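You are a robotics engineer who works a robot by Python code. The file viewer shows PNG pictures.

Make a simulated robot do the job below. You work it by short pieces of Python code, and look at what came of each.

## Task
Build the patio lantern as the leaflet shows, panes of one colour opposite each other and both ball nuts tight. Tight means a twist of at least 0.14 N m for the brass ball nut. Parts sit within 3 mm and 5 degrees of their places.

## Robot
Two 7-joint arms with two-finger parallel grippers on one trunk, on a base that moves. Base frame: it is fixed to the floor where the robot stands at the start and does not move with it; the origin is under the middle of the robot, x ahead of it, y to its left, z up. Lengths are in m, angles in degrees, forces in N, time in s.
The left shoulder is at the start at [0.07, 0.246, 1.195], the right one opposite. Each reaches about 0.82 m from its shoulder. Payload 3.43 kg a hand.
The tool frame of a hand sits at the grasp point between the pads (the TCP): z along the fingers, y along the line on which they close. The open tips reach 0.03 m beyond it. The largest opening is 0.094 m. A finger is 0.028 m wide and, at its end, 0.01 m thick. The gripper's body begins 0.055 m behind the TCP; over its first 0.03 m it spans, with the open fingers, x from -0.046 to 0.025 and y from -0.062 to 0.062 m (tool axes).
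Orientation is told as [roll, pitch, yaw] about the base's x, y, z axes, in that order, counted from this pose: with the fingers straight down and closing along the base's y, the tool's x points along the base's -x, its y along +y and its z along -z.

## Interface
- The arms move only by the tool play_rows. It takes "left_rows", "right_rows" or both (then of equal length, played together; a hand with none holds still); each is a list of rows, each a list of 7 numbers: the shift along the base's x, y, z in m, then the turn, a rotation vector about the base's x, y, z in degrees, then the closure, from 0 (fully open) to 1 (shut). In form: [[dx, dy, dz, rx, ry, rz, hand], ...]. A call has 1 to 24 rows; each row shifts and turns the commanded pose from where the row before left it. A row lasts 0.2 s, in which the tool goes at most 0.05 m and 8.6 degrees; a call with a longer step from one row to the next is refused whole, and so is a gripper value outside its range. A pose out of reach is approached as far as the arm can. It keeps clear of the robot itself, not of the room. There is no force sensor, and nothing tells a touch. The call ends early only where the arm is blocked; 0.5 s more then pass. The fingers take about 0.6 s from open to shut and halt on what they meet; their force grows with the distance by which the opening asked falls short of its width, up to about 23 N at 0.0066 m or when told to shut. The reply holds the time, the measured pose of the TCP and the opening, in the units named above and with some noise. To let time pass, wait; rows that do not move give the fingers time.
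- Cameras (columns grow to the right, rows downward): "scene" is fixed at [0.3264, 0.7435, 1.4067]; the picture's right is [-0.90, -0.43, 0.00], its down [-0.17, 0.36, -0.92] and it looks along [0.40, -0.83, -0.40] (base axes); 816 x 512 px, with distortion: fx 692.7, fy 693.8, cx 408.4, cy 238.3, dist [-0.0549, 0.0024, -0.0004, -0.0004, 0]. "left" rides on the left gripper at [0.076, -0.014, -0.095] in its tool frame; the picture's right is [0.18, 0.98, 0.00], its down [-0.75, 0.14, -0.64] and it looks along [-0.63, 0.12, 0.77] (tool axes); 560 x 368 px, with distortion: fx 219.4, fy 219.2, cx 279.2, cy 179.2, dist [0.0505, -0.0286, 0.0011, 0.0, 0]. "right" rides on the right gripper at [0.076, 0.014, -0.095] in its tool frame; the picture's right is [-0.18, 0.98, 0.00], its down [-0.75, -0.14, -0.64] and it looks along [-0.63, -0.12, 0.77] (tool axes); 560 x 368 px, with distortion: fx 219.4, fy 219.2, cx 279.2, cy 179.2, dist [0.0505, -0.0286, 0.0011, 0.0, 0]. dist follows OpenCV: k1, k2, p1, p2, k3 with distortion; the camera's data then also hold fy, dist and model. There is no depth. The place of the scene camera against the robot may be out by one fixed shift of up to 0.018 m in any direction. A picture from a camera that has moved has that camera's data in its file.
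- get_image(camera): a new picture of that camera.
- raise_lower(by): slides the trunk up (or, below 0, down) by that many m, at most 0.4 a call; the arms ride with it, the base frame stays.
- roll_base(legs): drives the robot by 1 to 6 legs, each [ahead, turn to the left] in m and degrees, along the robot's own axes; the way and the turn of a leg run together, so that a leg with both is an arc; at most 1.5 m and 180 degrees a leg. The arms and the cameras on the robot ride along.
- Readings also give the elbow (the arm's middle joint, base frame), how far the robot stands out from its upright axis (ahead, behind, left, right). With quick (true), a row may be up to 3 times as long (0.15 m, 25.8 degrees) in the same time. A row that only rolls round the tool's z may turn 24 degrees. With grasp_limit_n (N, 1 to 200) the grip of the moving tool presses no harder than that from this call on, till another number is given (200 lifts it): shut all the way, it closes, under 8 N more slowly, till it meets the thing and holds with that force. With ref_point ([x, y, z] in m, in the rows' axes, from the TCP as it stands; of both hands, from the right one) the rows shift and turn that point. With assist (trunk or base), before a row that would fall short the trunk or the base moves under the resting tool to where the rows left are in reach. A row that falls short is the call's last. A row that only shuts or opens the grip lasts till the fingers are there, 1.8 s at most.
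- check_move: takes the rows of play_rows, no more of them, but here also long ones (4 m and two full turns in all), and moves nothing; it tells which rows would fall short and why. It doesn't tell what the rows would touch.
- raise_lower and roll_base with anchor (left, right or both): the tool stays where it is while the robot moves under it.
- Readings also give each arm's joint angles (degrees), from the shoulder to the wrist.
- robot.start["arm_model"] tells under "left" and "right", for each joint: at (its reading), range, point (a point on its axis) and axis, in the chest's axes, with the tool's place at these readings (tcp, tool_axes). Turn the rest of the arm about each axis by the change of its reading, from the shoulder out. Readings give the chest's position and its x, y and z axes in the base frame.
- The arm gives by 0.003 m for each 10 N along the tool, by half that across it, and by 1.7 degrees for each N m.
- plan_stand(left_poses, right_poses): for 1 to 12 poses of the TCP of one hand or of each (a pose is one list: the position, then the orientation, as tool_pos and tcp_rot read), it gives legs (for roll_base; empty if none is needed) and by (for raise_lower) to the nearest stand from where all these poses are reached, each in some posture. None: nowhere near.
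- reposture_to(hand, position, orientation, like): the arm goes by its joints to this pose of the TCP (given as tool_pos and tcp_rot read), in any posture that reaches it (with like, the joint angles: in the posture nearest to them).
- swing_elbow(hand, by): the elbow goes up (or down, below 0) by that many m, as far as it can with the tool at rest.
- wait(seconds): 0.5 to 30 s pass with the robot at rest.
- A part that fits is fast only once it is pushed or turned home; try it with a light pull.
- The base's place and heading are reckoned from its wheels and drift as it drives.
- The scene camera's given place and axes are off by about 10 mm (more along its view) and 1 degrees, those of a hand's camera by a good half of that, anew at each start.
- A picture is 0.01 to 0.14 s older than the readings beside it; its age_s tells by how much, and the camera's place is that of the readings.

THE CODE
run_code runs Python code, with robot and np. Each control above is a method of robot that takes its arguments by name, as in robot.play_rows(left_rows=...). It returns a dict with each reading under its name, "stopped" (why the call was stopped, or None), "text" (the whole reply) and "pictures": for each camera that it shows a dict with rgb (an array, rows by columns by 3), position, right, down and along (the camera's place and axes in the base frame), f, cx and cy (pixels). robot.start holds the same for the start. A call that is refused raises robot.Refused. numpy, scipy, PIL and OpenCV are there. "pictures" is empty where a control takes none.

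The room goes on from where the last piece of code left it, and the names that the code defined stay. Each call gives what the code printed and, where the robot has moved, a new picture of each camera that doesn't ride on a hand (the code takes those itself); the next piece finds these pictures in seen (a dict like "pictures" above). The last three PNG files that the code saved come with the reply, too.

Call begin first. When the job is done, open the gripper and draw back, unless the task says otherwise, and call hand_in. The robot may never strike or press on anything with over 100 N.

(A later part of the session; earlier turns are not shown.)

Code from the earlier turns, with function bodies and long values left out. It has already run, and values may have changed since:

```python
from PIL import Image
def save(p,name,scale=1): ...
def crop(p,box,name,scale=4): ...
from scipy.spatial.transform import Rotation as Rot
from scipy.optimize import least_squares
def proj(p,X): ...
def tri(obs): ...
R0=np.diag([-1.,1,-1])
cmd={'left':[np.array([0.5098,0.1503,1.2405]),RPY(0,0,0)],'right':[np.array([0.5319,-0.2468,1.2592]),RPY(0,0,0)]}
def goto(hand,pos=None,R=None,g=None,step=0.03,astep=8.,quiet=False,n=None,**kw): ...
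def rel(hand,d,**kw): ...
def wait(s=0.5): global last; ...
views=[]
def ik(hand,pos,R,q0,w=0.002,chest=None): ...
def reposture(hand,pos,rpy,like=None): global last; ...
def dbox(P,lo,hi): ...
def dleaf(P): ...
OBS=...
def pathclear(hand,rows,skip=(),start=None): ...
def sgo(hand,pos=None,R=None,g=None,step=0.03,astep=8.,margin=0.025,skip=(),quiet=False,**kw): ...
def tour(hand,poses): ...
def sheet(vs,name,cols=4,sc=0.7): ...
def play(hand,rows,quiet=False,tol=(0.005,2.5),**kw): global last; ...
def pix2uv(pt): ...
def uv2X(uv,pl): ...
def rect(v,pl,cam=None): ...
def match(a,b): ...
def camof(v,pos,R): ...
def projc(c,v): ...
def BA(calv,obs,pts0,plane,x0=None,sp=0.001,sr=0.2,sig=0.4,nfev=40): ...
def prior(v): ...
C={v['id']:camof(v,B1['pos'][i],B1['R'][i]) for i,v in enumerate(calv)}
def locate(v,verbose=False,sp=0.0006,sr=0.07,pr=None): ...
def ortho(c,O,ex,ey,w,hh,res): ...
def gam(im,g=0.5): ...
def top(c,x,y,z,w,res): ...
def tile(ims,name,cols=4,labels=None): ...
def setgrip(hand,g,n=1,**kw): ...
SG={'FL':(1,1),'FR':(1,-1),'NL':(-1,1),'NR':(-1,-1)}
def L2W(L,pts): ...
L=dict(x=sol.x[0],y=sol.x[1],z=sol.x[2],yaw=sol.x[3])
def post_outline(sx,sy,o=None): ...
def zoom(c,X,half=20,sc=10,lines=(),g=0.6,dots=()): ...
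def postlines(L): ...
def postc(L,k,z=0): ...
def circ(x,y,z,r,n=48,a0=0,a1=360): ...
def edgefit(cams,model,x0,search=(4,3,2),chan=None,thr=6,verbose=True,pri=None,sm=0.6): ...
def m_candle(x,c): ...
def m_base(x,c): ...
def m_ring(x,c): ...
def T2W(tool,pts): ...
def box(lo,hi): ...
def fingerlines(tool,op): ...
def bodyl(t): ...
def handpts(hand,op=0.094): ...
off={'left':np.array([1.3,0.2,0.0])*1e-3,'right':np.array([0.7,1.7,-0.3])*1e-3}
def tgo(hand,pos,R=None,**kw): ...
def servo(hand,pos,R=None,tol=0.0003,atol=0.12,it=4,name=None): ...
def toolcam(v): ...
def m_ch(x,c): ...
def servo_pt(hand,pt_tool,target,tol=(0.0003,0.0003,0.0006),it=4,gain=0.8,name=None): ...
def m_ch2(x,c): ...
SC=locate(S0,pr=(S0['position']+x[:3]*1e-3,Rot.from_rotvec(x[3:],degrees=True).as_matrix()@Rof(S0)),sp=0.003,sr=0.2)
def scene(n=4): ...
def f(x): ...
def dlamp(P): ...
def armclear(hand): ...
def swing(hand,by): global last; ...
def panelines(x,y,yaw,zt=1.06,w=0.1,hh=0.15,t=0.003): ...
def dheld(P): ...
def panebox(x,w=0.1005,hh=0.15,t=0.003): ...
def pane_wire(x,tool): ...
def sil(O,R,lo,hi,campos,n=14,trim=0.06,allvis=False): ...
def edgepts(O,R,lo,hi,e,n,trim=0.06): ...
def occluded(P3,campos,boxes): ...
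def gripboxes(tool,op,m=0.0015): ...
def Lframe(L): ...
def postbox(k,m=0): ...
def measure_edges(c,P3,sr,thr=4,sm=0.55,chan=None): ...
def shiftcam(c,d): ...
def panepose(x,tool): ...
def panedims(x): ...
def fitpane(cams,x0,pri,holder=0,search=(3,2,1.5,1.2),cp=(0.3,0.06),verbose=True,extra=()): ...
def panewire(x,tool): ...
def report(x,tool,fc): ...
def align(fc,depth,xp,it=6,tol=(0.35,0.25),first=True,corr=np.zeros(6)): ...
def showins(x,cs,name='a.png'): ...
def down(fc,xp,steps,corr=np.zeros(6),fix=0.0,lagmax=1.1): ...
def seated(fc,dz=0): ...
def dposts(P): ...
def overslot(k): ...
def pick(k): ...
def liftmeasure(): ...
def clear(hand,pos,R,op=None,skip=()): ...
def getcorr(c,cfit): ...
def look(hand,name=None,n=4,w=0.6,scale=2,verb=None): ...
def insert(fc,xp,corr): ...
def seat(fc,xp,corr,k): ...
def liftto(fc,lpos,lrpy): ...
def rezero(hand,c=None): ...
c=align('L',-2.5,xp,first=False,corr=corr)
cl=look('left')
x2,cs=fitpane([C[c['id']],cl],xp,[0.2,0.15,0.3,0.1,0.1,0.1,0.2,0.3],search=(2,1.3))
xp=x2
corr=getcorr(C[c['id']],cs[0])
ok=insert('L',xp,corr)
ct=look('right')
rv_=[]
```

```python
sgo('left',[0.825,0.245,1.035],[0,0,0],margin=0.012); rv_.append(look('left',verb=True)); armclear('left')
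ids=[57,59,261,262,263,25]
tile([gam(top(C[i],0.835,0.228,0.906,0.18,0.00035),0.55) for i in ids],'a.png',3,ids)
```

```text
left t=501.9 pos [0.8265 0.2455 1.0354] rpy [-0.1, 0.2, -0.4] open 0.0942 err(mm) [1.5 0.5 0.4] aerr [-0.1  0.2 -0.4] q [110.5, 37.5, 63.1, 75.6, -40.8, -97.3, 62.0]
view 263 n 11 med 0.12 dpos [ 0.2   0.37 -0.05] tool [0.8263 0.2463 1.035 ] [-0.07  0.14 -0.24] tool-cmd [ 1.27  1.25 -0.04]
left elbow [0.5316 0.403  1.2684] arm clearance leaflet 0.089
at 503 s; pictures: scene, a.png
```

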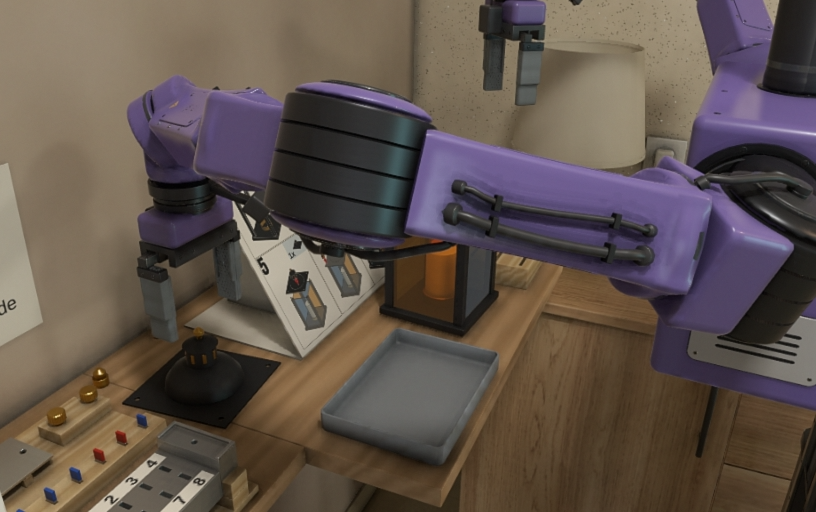

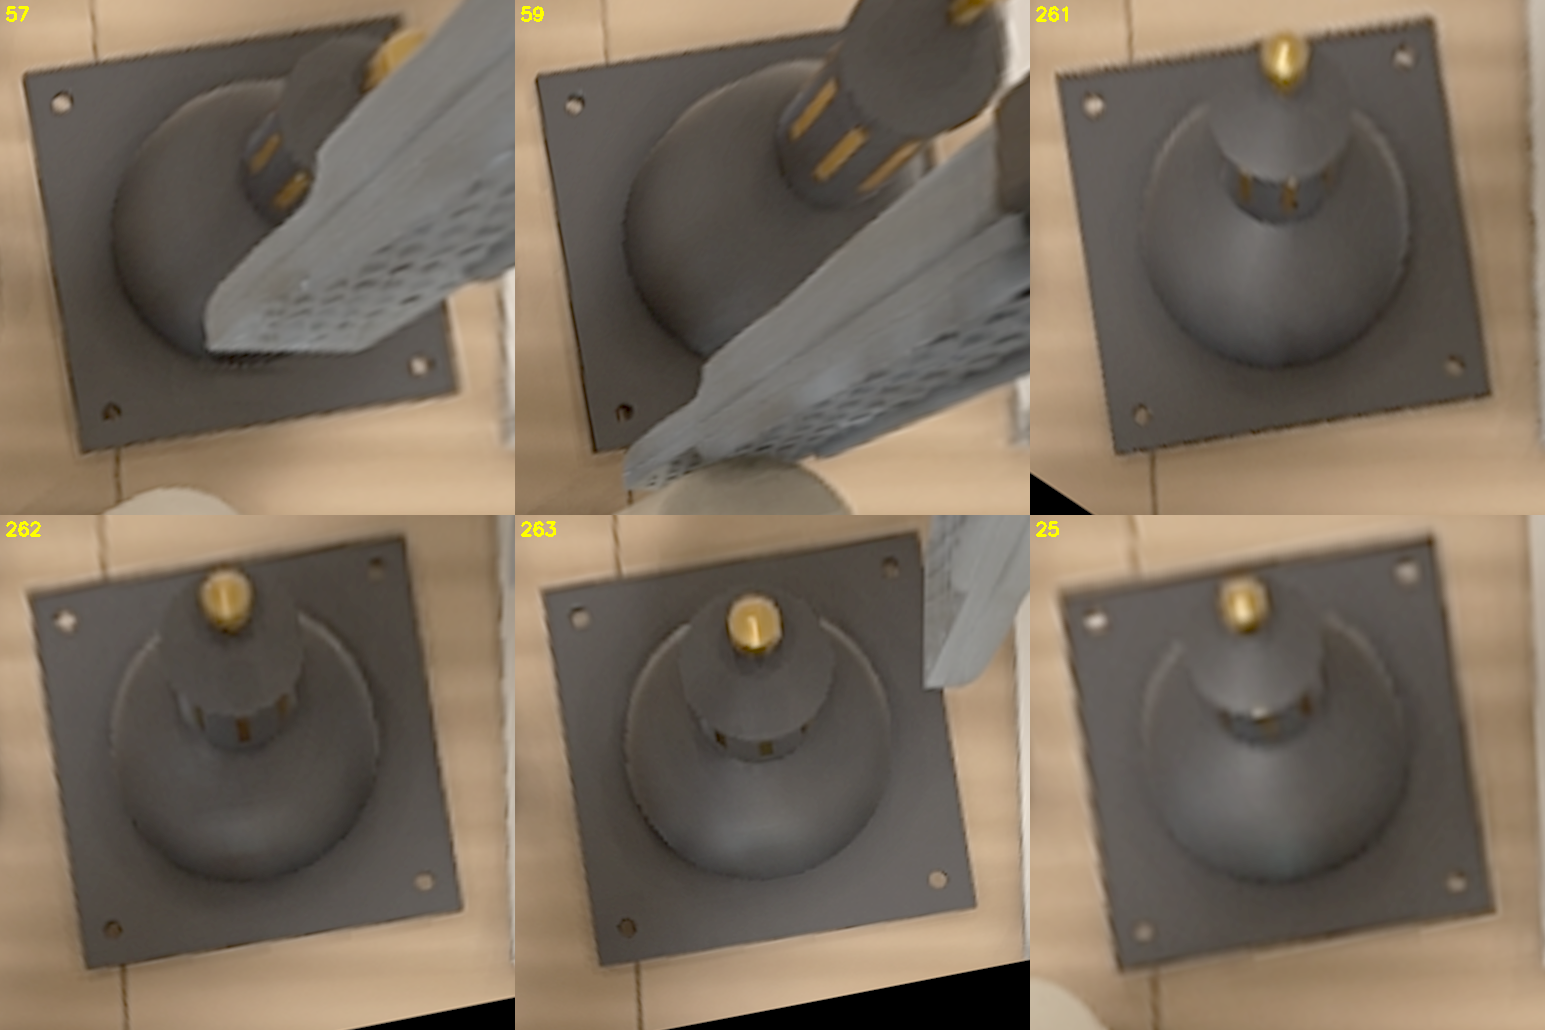

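```python
def m_roof(x,c):
    cx,cy,yaw,b,zt,a,r=x; R=Rot.from_euler('z',yaw,degrees=True).as_matrix(); O=np.array([cx,cy,0]); cl=R.T@(c['position']-O); out=[]
    for ax in [0,1]:
        for sg in [1,-1]:
            P3=np.zeros((24,3)); P3[:,ax]=sg*b; P3[:,1-ax]=np.linspace(-0.062,0.062,24); P3[:,2]=zt-0.002 if cl[ax]*sg>b else zt
            out.append((O+P3@R.T,0))
    for sx in [1,-1]:
        for sy in [1,-1]:
            q=O+R@[sx*a,sy*a,0]; out.append((circ(q[0],q[1],zt-0.001,r,12),0))
    return out
xroof=edgefit([C[i] for i in [261,262,263,25,40,61]],m_roof,[0.843,0.2325,8.8,0.0665,0.906,0.0555,0.0033],search=(3,2,1.5),thr=5)
RX,RY=xroof[:2]
def m_cap(x,c): return [(circ(RX,RY,x[0],x[1],40),0)]
print(tri([(C[261],proj(C[261],[0.835+(257-58)*0.00035,0.228-(1284-1030-257)*0.00035,0.906])),(C[262],proj(C[262],[0.835+(257-83)*0.00035,0.228-(226-257)*0.00035,0.906])),(C[263],proj(C[263],[0.835+(257-108)*0.00035,0.228-(754-515-257)*0.00035,0.906])),(SC,(993/5-.5,300+158/5-.5))]))
prof=[(0.020,0.962),(0.0175,0.942),(0.046,0.906),(0.006,0.976)]
ln=[circ(RX,RY,z,r) for r,z in prof]
tile([zoom(SC,[RX,RY,0.95],45,6,ln,g=0.5),zoom(C[59],[RX,RY,0.95],45,6,ln,g=0.5),zoom(C[262],[RX,RY,0.95],45,6,ln,g=0.5),zoom(SC,[RX,RY,0.95],45,6,[],g=0.5),zoom(C[59],[RX,RY,0.95],45,6,[],g=0.5),zoom(C[262],[RX,RY,0.95],45,6,[],g=0.5)],'a.png',3)
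```

```text
fit [0.84461, 0.23246, 8.83527, 0.06789, 0.90296, 0.05567, 0.00258] [(142, 0.15), (130, 0.13), (126, 0.17), (139, 0.15), (143, 0.15), (112, 0.29)]
(array([0.845 , 0.2326, 0.9728]), [array([0.1, 0.1]), array([0. , 0.2]), array([-0.1, -0.4]), array([0. , 0.1])])
at 503 s; pictures: a.png
```

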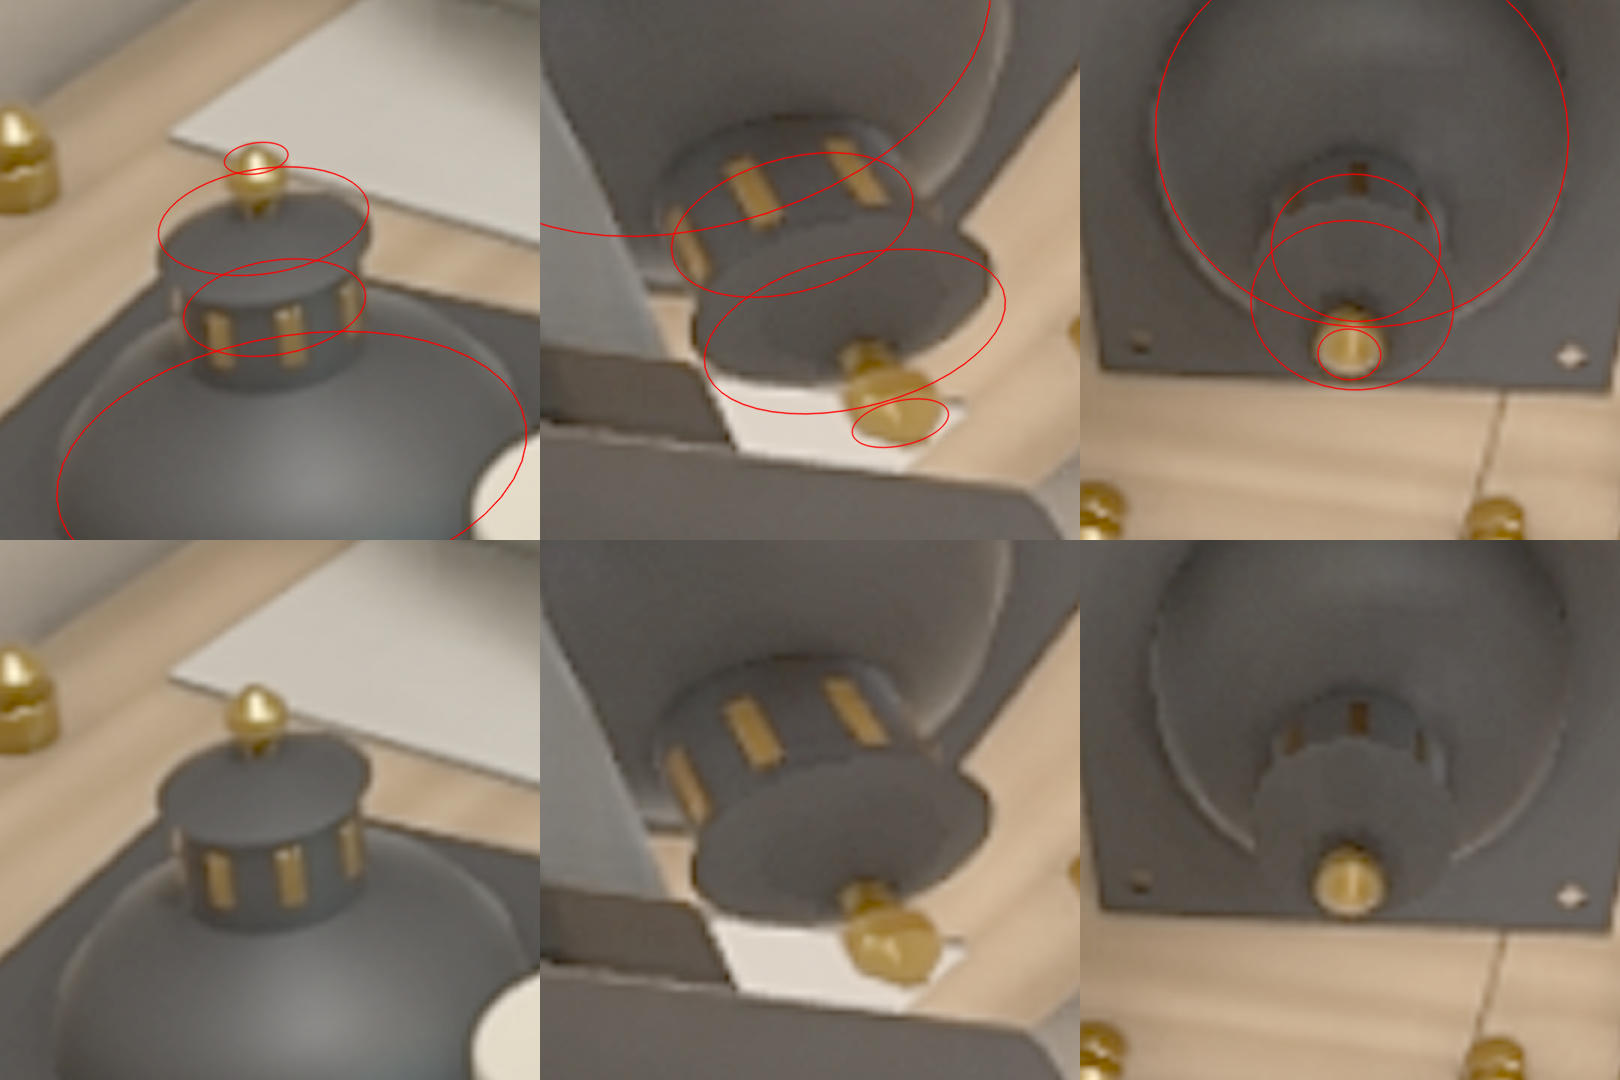

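```python
ZT=0.901
off['left']=C[263]['tool'][0]-cmd['left'][0]
RX,RY=0.8448,0.2325
tgo('left',[RX,RY,1.02],[0,0,8.8],g=0.36,skip=('roof',),margin=0.015)
c=look('left',verb=True); off['left']=c['tool'][0]-cmd['left'][0]
tgo('left',[RX,RY-0.0004,0.969],skip=('roof',),margin=0.015,step=0.01); armclear('left')
c1=look('left',verb=True)
def m_roof2(x,c): return m_roof([x[0],x[1],x[2],0.0679,0.903,0.0557,0.0028],c)
x=edgefit([c1],m_roof2,[RX,RY,8.8],search=(3,2)); print('roof centre in tool',c1['tool'][1].T@(np.r_[x[:2],0.903]-c1['tool'][0])*1e3)
save(c1,'a.png',2)
```

```text
left t=503.5 pos [0.8438 0.2319 1.0196] rpy [0.0, -0.1, 8.9] open 0.06 err(mm) [ 0.3  0.7 -0.4] aerr [ 0.  -0.1  0.1] q [108.7, 32.4, 61.2, 69.8, -40.3, -94.3, 68.5]
view 264 n 2 med 0 dpos [0. 0. 0.] tool [0.8442 0.2322 1.0196] [ 0.07 -0.19  8.83] tool-cmd [ 0.63  0.94 -0.41]
left t=505.8 pos [0.8458 0.2314 0.9695] rpy [0.1, -0.2, 8.7] open 0.06 err(mm) [1.6 0.2 0.1] aerr [ 0.1 -0.2 -0.1] q [103.5, 32.0, 60.8, 69.1, -45.1, -88.3, 66.3]
left elbow [0.5525 0.3787 1.2419] arm clearance leaflet 0.046
view 265 n 0 med 0 dpos [0. 0. 0.] tool [0.8452 0.2318 0.9694] [ 0.14 -0.19  8.81] tool-cmd [ 1.02  0.65 -0.  ]
fit [0.84478, 0.23235, 8.93943] [(106, 0.15)]
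roof centre in tool [ 0.5406  0.4299 66.4032]
at 506 s; pictures: scene, a.png
```

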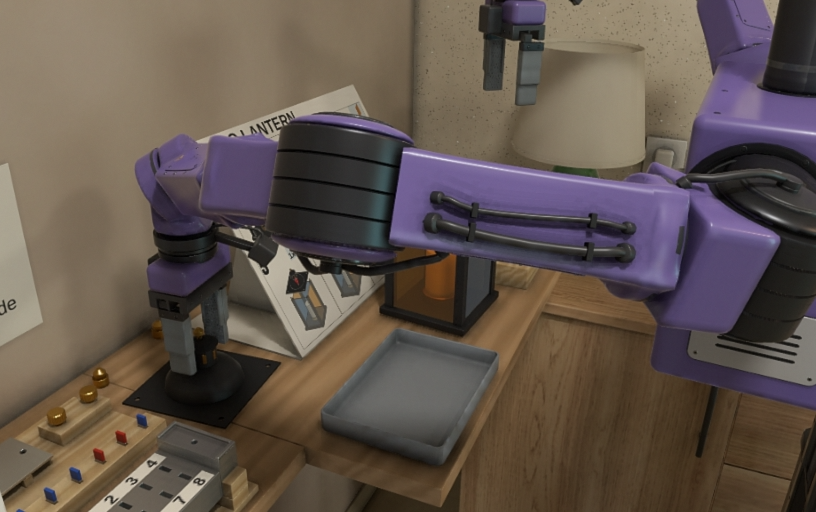

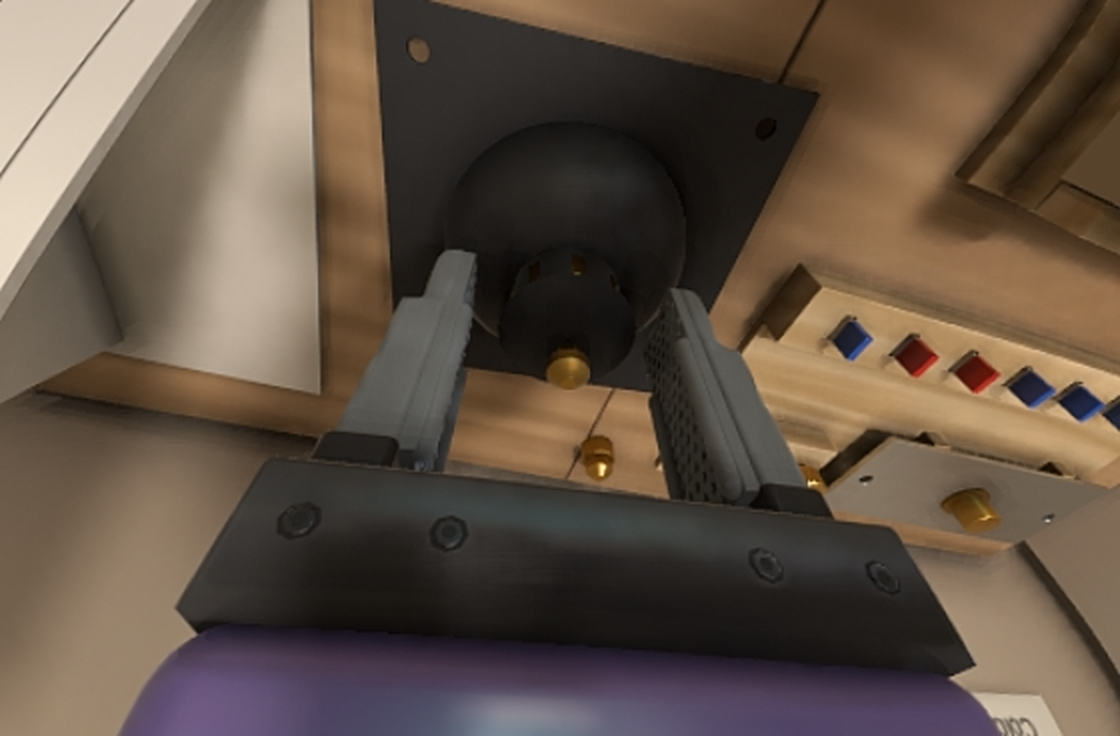

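```python
setgrip('left',0.5); setgrip('left',1); setgrip('left',1,3)
c2=look('left')
rel('left',[0,0,0.006],step=0.002); c3=look('left')
rel('left',[0,0,0.02],step=0.005); c4=look('left','a.png',w=1.5)
sc=scene()
tile([zoom(toolcam(views[j['id']]),[0.01,0,0.05],(130,100),2,[],g=0.5) for j in [c2,c3,c4]],'b.png',3)
crop(sc,(100,270,300,440),'c.png',4)
```

```text
left t=507.0 pos [0.8458 0.2314 0.9692] rpy [0.1, -0.2, 8.8] open 0.0472 err(mm) [ 1.6  0.2 -0.2] aerr [ 0.1 -0.2  0. ] q [103.5, 31.9, 60.8, 69.1, -45.1, -88.2, 66.3]
left t=508.0 pos [0.8458 0.2313 0.9691] rpy [0.1, -0.1, 8.8] open 0.0414 err(mm) [ 1.6  0.1 -0.3] aerr [ 0.1 -0.1  0. ] q [103.5, 31.9, 60.8, 69.0, -45.1, -88.2, 66.2]
left t=508.7 pos [0.8458 0.2313 0.9691] rpy [0.1, -0.1, 8.8] open 0.0414 err(mm) [ 1.6  0.1 -0.3] aerr [ 0.1 -0.1  0. ] q [103.5, 31.9, 60.8, 69.0, -45.1, -88.2, 66.2]
left t=510.3 pos [0.8454 0.2308 0.9741] rpy [0.1, -0.1, 8.8] open 0.0414 err(mm) [ 1.2 -0.4 -1.3] aerr [ 0.1 -0.1  0. ] q [104.1, 32.0, 60.6, 69.4, -44.6, -88.7, 66.5]
left t=512.2 pos [0.8448 0.2312 0.9959] rpy [0.0, -0.1, 8.7] open 0.0414 err(mm) [0.6 0.  0.5] aerr [ 0.  -0.1 -0.1] q [105.2, 32.7, 62.6, 69.7, -43.7, -92.1, 68.0]
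at 514 s; pictures: scene, a.png, b.png, c.png
```

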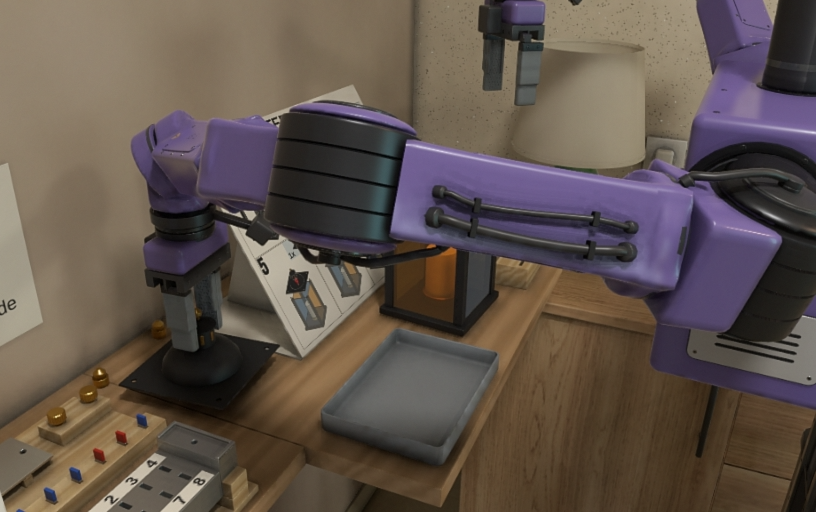

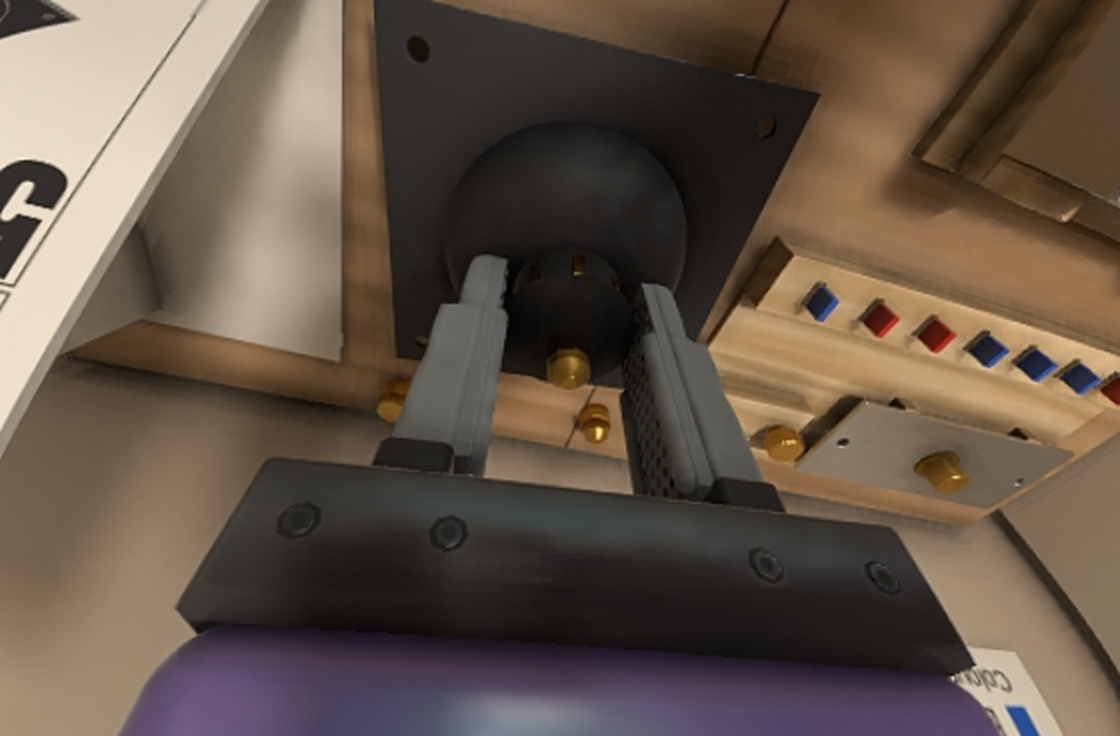

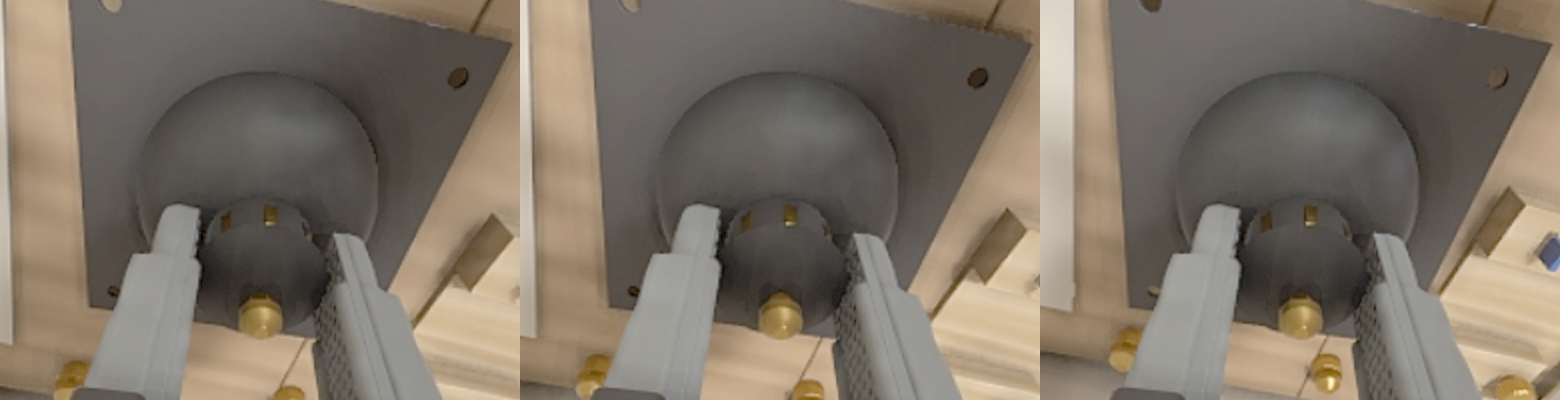

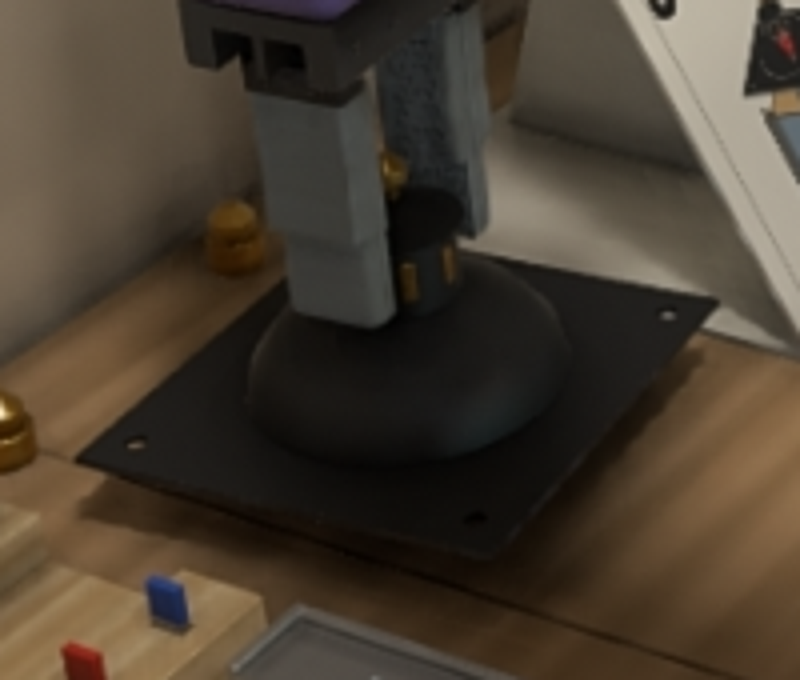

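```python
rel('left',[0,0.004,0.03],step=0.01,quiet=True)
rel('left',[-0.01,0.012,0.04],step=0.012,quiet=True)
sgo('left',[0.79,0.25,1.17],step=0.015,skip=('roof',),quiet=True)
del OBS['roof']
sgo('left',[0.67,0.2,1.172],[0,0,-2],step=0.015,astep=3)
sgo('right',[0.66,-0.27,1.2],[0,-20,90]); armclear('right')
off['left']=np.array([1.0,0.5,-0.3])*1e-3
tgo('left',[L['x'],L['y'],1.166],[0,0,L['yaw']],step=0.015); armclear('left')
cl=look('left','a.png',verb=True); cr=look('right','b.png',verb=True)
```

```text
left t=521.4 pos [0.6701 0.2    1.175 ] rpy [-0.3, 0.2, -2.1] open 0.0414 err(mm) [0.1 0.  3. ] aerr [-0.3  0.2 -0.1] q [136.9, 50.1, 63.7, 109.2, -22.5, -112.3, 87.4]
right t=523.5 pos [ 0.6586 -0.2724  1.1989] rpy [0.1, -19.9, 89.9] open 0.0939 err(mm) [-1.4 -2.4 -1.1] aerr [-0.1  0.1 -0.1] q [142.7, 69.5, 60.5, 108.3, -14.7, -112.1, -14.2]
right elbow [ 0.3845 -0.5083  1.285 ] arm clearance lamp 0.058
left t=527.8 pos [ 0.6698 -0.0769  1.1675] rpy [-0.2, 0.2, -2.1] open 0.0414 err(mm) [ 1.9 -1.8  1.2] aerr [-0.2  0.2 -0.1] q [129.6, 2.1, 71.7, 79.7, -16.5, -101.2, 98.1]
left elbow [0.5275 0.229  1.3718] arm clearance lantern 0.218
view 269 n 34 med 0.05 dpos [ 0.31  0.52 -0.18] tool [ 0.6695 -0.0758  1.1672] [-0.13  0.17 -1.99] tool-cmd [ 1.61 -0.76  0.85]
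view 270 n 99 med 0.09 dpos [0.08 0.2  0.48] tool [ 0.6592 -0.2722  1.1994] [  0.13 -20.15  89.82] tool-cmd [-0.78 -2.22 -0.61]
at 529 s; pictures: scene, a.png, b.png
```

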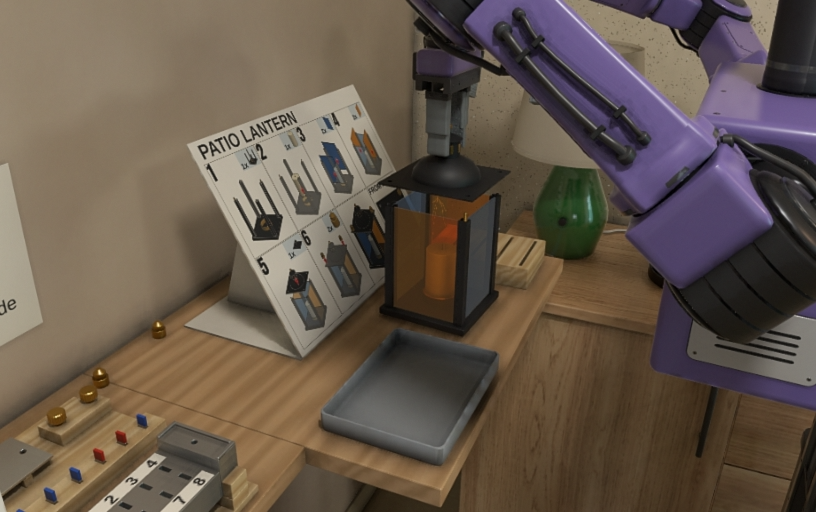

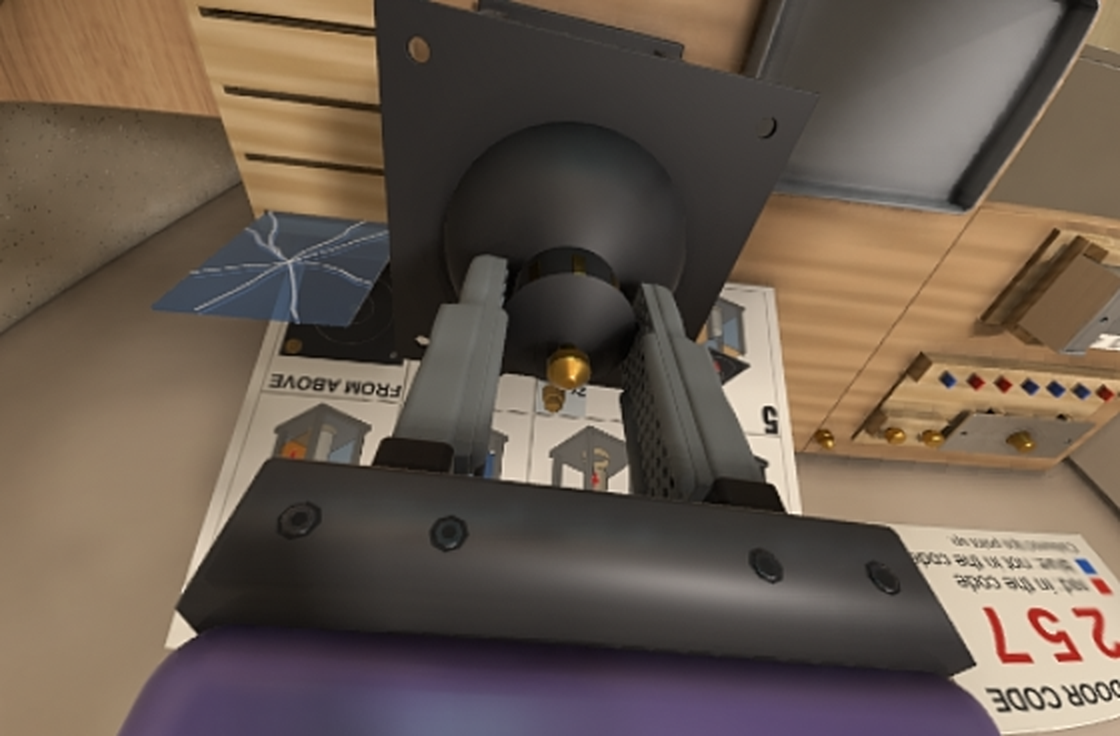

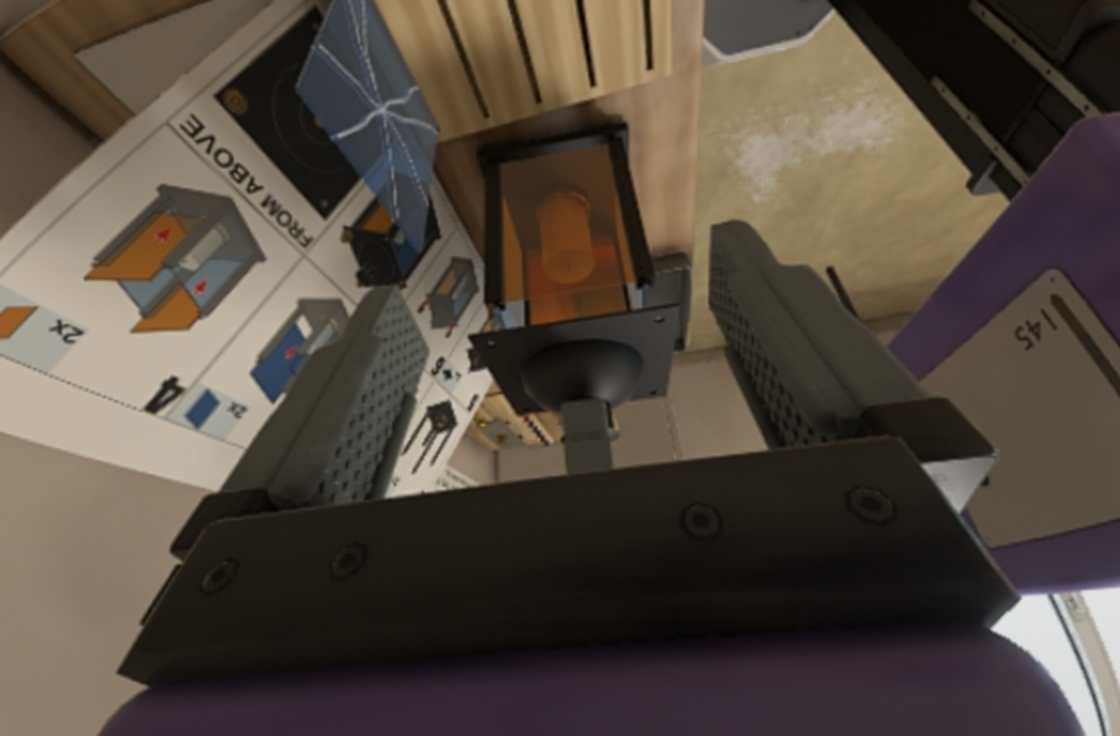

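```python
swing('right',0.06)
rezero('right')
sgo('right',[0.685,-0.215,1.155],[0,-30,92]); armclear('right')
cl=look('left',verb=True); cr=look('right',verb=True); sc=scene()
RB,RA,RR=0.0675,0.0556,0.0033
def roofpose(x,tool): return tool[0]+tool[1]@(x[:3]*1e-3), tool[1]@Rot.from_rotvec(x[3:6],degrees=True).as_matrix()
def roofwire(x,tool):
    O,R=roofpose(x,tool); return [O+np.array(box([-RB,-RB,0],[RB,RB,0.002]))@R.T]+[O+circ(a*RA,b*RA,0,RR,20)@R.T for a in [1,-1] for b in [1,-1]]
def studwire(L,hh=0.0125):
    out=[]
    for s_ in [1,-1]:
        out+=[(L2W(L,circ(s_*RA,-s_*RA,z,r,20)),(0,255,0)) for z,r in [(0,0.0028),(hh-0.001,0.0028),(hh,0.0019)]]
    return out
def fitroof(cams,x0,pri,search=(3,2,1.3),cp=(0.4,0.07),verbose=True):
    x=np.r_[x0,0,0,np.zeros(6*len(cams))]; xi=x.copy(); sd=np.r_[pri,0.4,0.3,np.tile([cp[0]]*3+[cp[1]]*3,len(cams))]
    LOc,LR=Lframe(L); lo,hi=np.array([-RB,-RB,0]),np.array([RB,RB,0.002])
    def pts(k,e,m_,O,R):
        if k=='roof': return edgepts(O,R,lo,hi,e,m_,0.03)
        if k=='hole': return O+circ(e[0]*RA,e[1]*RA,0.0008,RR-0.0003,m_)@R.T
        l_,h_=postbox(k); l_[2]=-0.09; return edgepts(LOc,LR,l_,h_,e,m_,0.1)
    for sr in search:
        cs=[shiftcam(c,x[8+6*i:14+6*i]) for i,c in enumerate(cams)]; O,R=roofpose(x,cs[0]['tool']); data=[]
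        for i,c in enumerate(cs):
            B=gripboxes(cs[0]['tool'],0.0414)+[(O,R,[-0.035,-0.035,-0.03],[0.035,0.035,0]),(O,R,[-0.021,-0.021,-0.078],[0.021,0.021,0])]
            if i and 'tool' in c: B+=gripboxes(c['tool'],views[c['id']]['open'])
            todo=[('roof',e,36) for e in sil(O,R,lo,hi,c['position']) if e[0]!=2]
            if i==0: todo+=[('hole',(a,b),16) for a in [1,-1] for b in [1,-1]]
            for k in SG:
                l_,h_=postbox(k); todo+=[(k,e,16) for e in sil(LOc,LR,l_,h_,c['position']) if e[0]==2]
            for k,e,m_ in todo:
                P3=pts(k,e,m_,O,R); ed,n,ok=measure_edges(c,P3,sr if k in('roof','hole') else min(sr,2),thr=5)
                ok&=~occluded(P3,c['position'],B+([] if k in('roof','hole') else [(O,R,lo-0.001,hi+0.001),(LOc,LR,[-0.05,-0.05,-0.15],[0.05,0.05,0])]))
                ctr=O if k=='roof' else (P3.mean(0) if k=='hole' else postc(L,k,-0.045))
                sgn=np.sign(((proj(c,P3)-proj(c,ctr))*n).sum(1))*(-1 if k=='hole' else 1)
                if ok.any(): data.append((i,k,e,m_,ed,n,ok,sgn))
        def f(x,per=False):
            cs=[shiftcam(c,x[8+6*i:14+6*i]) for i,c in enumerate(cams)]; O,R=roofpose(x,cs[0]['tool'])
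            r=[(((proj(cs[i],pts(k,e,m_,O,R))-ed)*n).sum(1)+sgn*x[6+(k not in('roof','hole'))])[ok] for i,k,e,m_,ed,n,ok,sgn in data]
            if per: return r
            r=np.concatenate(r)/0.3; r=np.sign(r)*np.sqrt(np.log1p(r*r))*0.5
            return np.r_[r,(x-xi)/sd]
        sol=least_squares(f,x,max_nfev=8); x=sol.x
    cs=[shiftcam(c,x[8+6*i:14+6*i]) for i,c in enumerate(cams)]
    if verbose:
        print('roof',np.round(x[:8],2),'sd',np.round(np.sqrt(np.diag(np.linalg.inv(sol.jac.T@sol.jac)))[:6],2)); print('cams',np.round(x[8:].reshape(-1,6),2).tolist())
        print([(d[0],d[1],d[2],len(r),round(float(np.median(r)),2)) for d,r in zip(data,f(x,True))])
    return x[:6],cs
def roofrep(x,tool):
    O,R=roofpose(x,tool); LOc,LR=Lframe(L); out={}
    for k,(sx,sy) in SG.items(): out[k]=(LR.T@(O+R@[-sx*RA,sy*RA,0.002]-LOc)-[sx*RA,sy*RA,0])*1e3
    print('hole - stud (mm):',{k:np.round(v,2).tolist() for k,v in out.items()})
    return np.mean(list(out.values()),0),Rot.from_matrix(R@R0.T@LR.T).as_rotvec(degrees=True)
xrf,cs=fitroof([cl,cr,sc],[0.5,0.5,66.2,0,0,0],[1,1,1.5,0.5,0.5,0.5])
print(roofrep(xrf,cs[0]['tool']))
ln=roofwire(xrf,cs[0]['tool'])+postlines(L)+studwire(L)
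Image.fromarray(zoom(cs[1],[L['x'],L['y']-0.05,1.085],(90,45),8,ln,g=0.6)).save('a.png')
tile([zoom(cs[0],postc(L,'NL',0.03),25,8,ln),zoom(cs[0],postc(L,'NR',0.03),25,8,ln),zoom(C[74],postc(L,'NL',0.005),40,5,ln[5:])],'b.png',3)
```

```text
right t=530.3 pos [ 0.6588 -0.2721  1.1988] rpy [0.1, -20.1, 89.7] open 0.0939 err(mm) [-1.2 -2.1 -1.2] aerr [ 0.1  0.1 -0.3] q [166.0, 59.6, 31.0, 108.3, -9.6, -99.7, -28.5]
right elbow [ 0.3608 -0.4878  1.3422] arm clearance lamp 0.1
right t=532.2 pos [ 0.6849 -0.2154  1.1548] rpy [0.0, -29.8, 92.0] open 0.0939 err(mm) [-0.1 -0.4 -0.2] aerr [-0.2 -0.  -0. ] q [148.4, 59.5, 41.5, 108.3, -13.6, -84.7, -36.3]
right elbow [ 0.4023 -0.4858  1.3218] arm clearance lamp 0.066
view 272 n 33 med 0.06 dpos [ 0.59  0.46 -0.28] tool [ 0.6691 -0.0759  1.1674] [-0.12  0.15 -1.96] tool-cmd [ 1.16 -0.85  1.06]
view 273 n 99 med 0.1 dpos [ 0.08 -0.11  0.15] tool [ 0.6858 -0.2155  1.1548] [ -0.03 -29.91  92.05] tool-cmd [ 0.75 -0.47 -0.15]
roof [ 0.81  0.43 66.09  0.09  0.06 -0.15  0.27  0.1 ] sd [0.09 0.09 0.2  0.11 0.12 0.08]
cams [[0.04, -0.06, -0.22, -0.01, 0.0, 0.01], [0.02, -0.06, 0.19, 0.01, 0.01, -0.02], [-0.02, -0.02, 0.03, -0.0, -0.01, -0.01]]
[(0, 'roof', (0, 0, 0), 24, -0.05), (0, 'roof', (0, 1, 0), 21, 0.04), (0, 'roof', (1, 1, 1), 12, 0.02), (0, 'hole', (1, 1), 4, 0.39), (0, 'hole', (1, -1), 16, -0.13), (1, 'roof', (0, 0, 1), 29, -0.02), (1, 'roof', (0, 1, 0), 7, 0.07), (1, 'roof', (1, 0, 0), 36, -0.04), (1, 'roof', (1, 1, 0), 14, -0.02), (1, 'FR', (2, 1, 0), 15, -0.08), (1, 'NR', (2, 0, 0), 16, 0.05), (2, 'roof', (0, 0, 0), 12, -0.01), (2, 'roof', (0, 1, 1), 34, 0.03), (2, 'roof', (1, 0, 0), 26, -0.03), (2, 'roof', (1, 1, 1), 36, 0.03), (2, 'FL', (2, 1, 1), 5, -0.04), (2, 'NL', (2, 0, 0), 16, 0.07), (2, 'NL', (2, 1, 1), 16, -0.05), (2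, 'NR', (2, 0, 0), 16, 0.02)]
hole - stud (mm): {'FL': [-0.99, -0.92, 31.48], 'FR': [-0.54, -0.92, 31.91], 'NL': [-0.99, -1.37, 31.89], 'NR': [-0.53, -1.37, 32.33]}
(array([-0.7618, -1.1458, 31.9045]), array([-0.2173,  0.2215,  0.2337]))
at 533 s; pictures: scene, a.png, b.png
```

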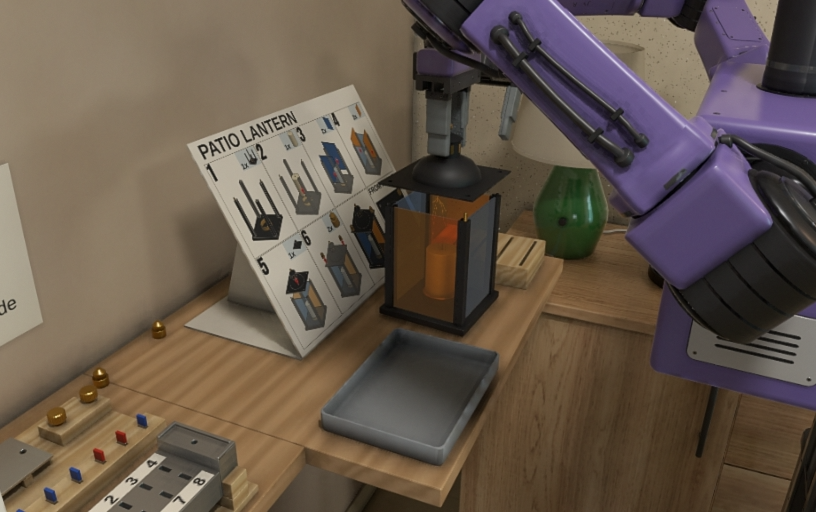

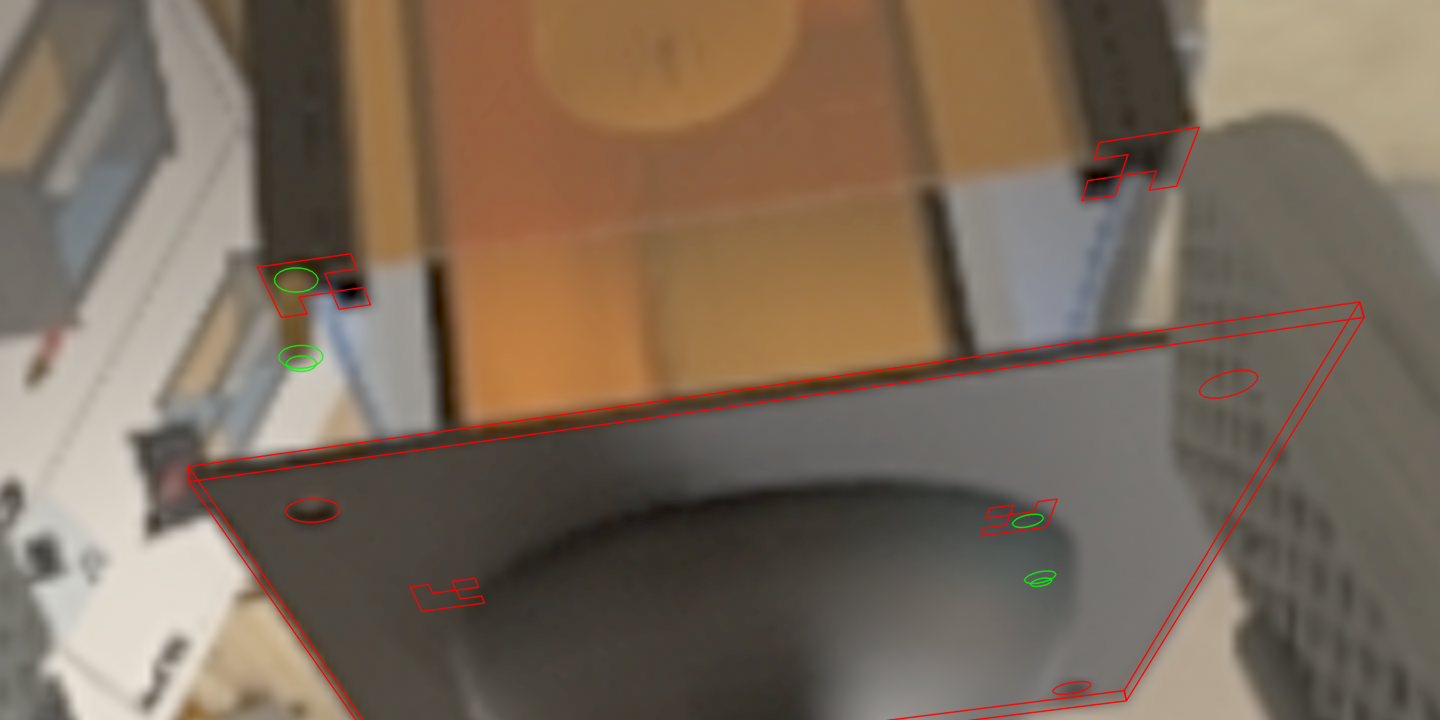

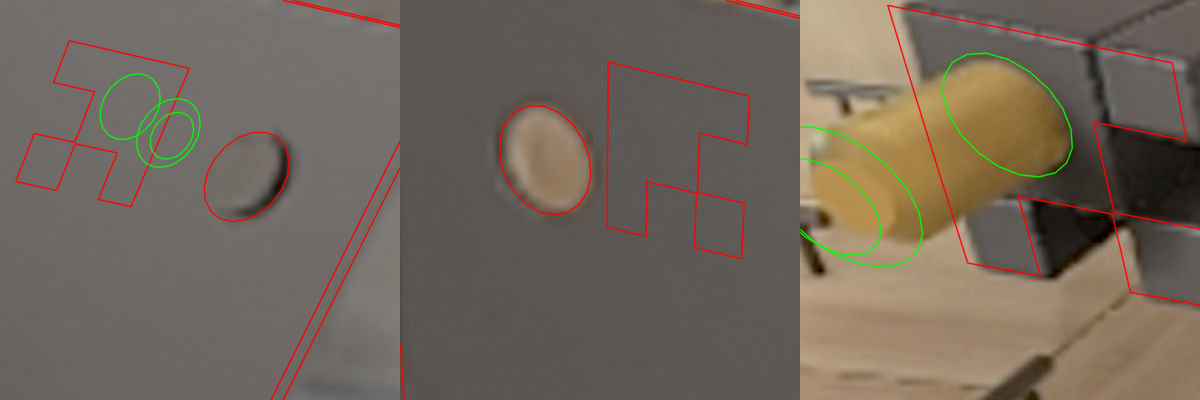

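```python
def roofalign(hgt,it=4,tol=0.3):
    for k in range(it+1):
        c=look('left'); m,rv=roofrep(xrf,shiftcam(c,corrL)['tool'])
        if (np.abs(m[:2]).max()<tol and abs(m[2]-hgt)<0.8) or k==it: return c
        d=-(m-[0,0,hgt]); d[:2]*=np.abs(d[:2])>0.15; d[2]*=abs(d[2])>0.5
        goto('left',cmd['left'][0]+Lframe(L)[1]@d*1e-3*(1 if k==0 else 0.7),quiet=True,n=max(2,int(np.ceil(abs(d[2])/3))))
corrL=getcorr(cl,cs[0])
cl=roofalign(15)
cr=look('right'); sc=scene()
xrf2,cs=fitroof([cl,cr,sc],xrf,[0.3,0.3,0.4,0.2,0.2,0.2],search=(2,1.3),verbose=False); print(xrf2,getcorr(cl,cs[0]))
print(roofrep(xrf2,cs[0]['tool']))
def showroof(x,cs):
    ln=roofwire(x,cs[0]['tool'])+studwire(L,0.012)
    tile([zoom(cs[0],postc(L,'NL',0.01),16,12,ln),zoom(cs[0],postc(L,'NL',0.01),16,12,[]),zoom(cs[1],postc(L,'FR',0.01),16,12,ln),zoom(cs[1],postc(L,'FR',0.01),16,12,[]),
      zoom(cs[0],postc(L,'NR',0.01),16,12,[]),zoom(cs[0],postc(L,'FR',0.01),16,12,[]),zoom(cs[2],postc(L,'NL',0.01),16,12,ln),zoom(cs[2],postc(L,'NL',0.01),16,12,[])],'a.png',4)
showroof(xrf2,cs)
```

```text
hole - stud (mm): {'FL': [-0.97, -0.85, 31.39], 'FR': [-0.56, -0.85, 31.84], 'NL': [-0.97, -1.27, 31.76], 'NR': [-0.56, -1.26, 32.21]}
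hole - stud (mm): {'FL': [-0.11, 0.9, 14.06], 'FR': [0.26, 0.91, 14.6], 'NL': [-0.1, 0.54, 14.51], 'NR': [0.26, 0.54, 15.04]}
hole - stud (mm): {'FL': [-0.19, 0.17, 14.43], 'FR': [0.15, 0.17, 14.97], 'NL': [-0.19, -0.17, 14.89], 'NR': [0.15, -0.17, 15.43]}
[ 0.7689  0.3988 66.177   0.0378  0.041  -0.1556] [-0.1033 -0.197  -0.1747 -0.013   0.0184 -0.0029]
hole - stud (mm): {'FL': [-0.31, -0.03, 14.43], 'FR': [0.01, -0.03, 14.86], 'NL': [-0.31, -0.36, 14.88], 'NR': [0.01, -0.36, 15.32]}
(array([-0.1485, -0.1954, 14.8712]), array([-0.2152,  0.2417,  0.1673]))
at 538 s; pictures: scene, a.png
```

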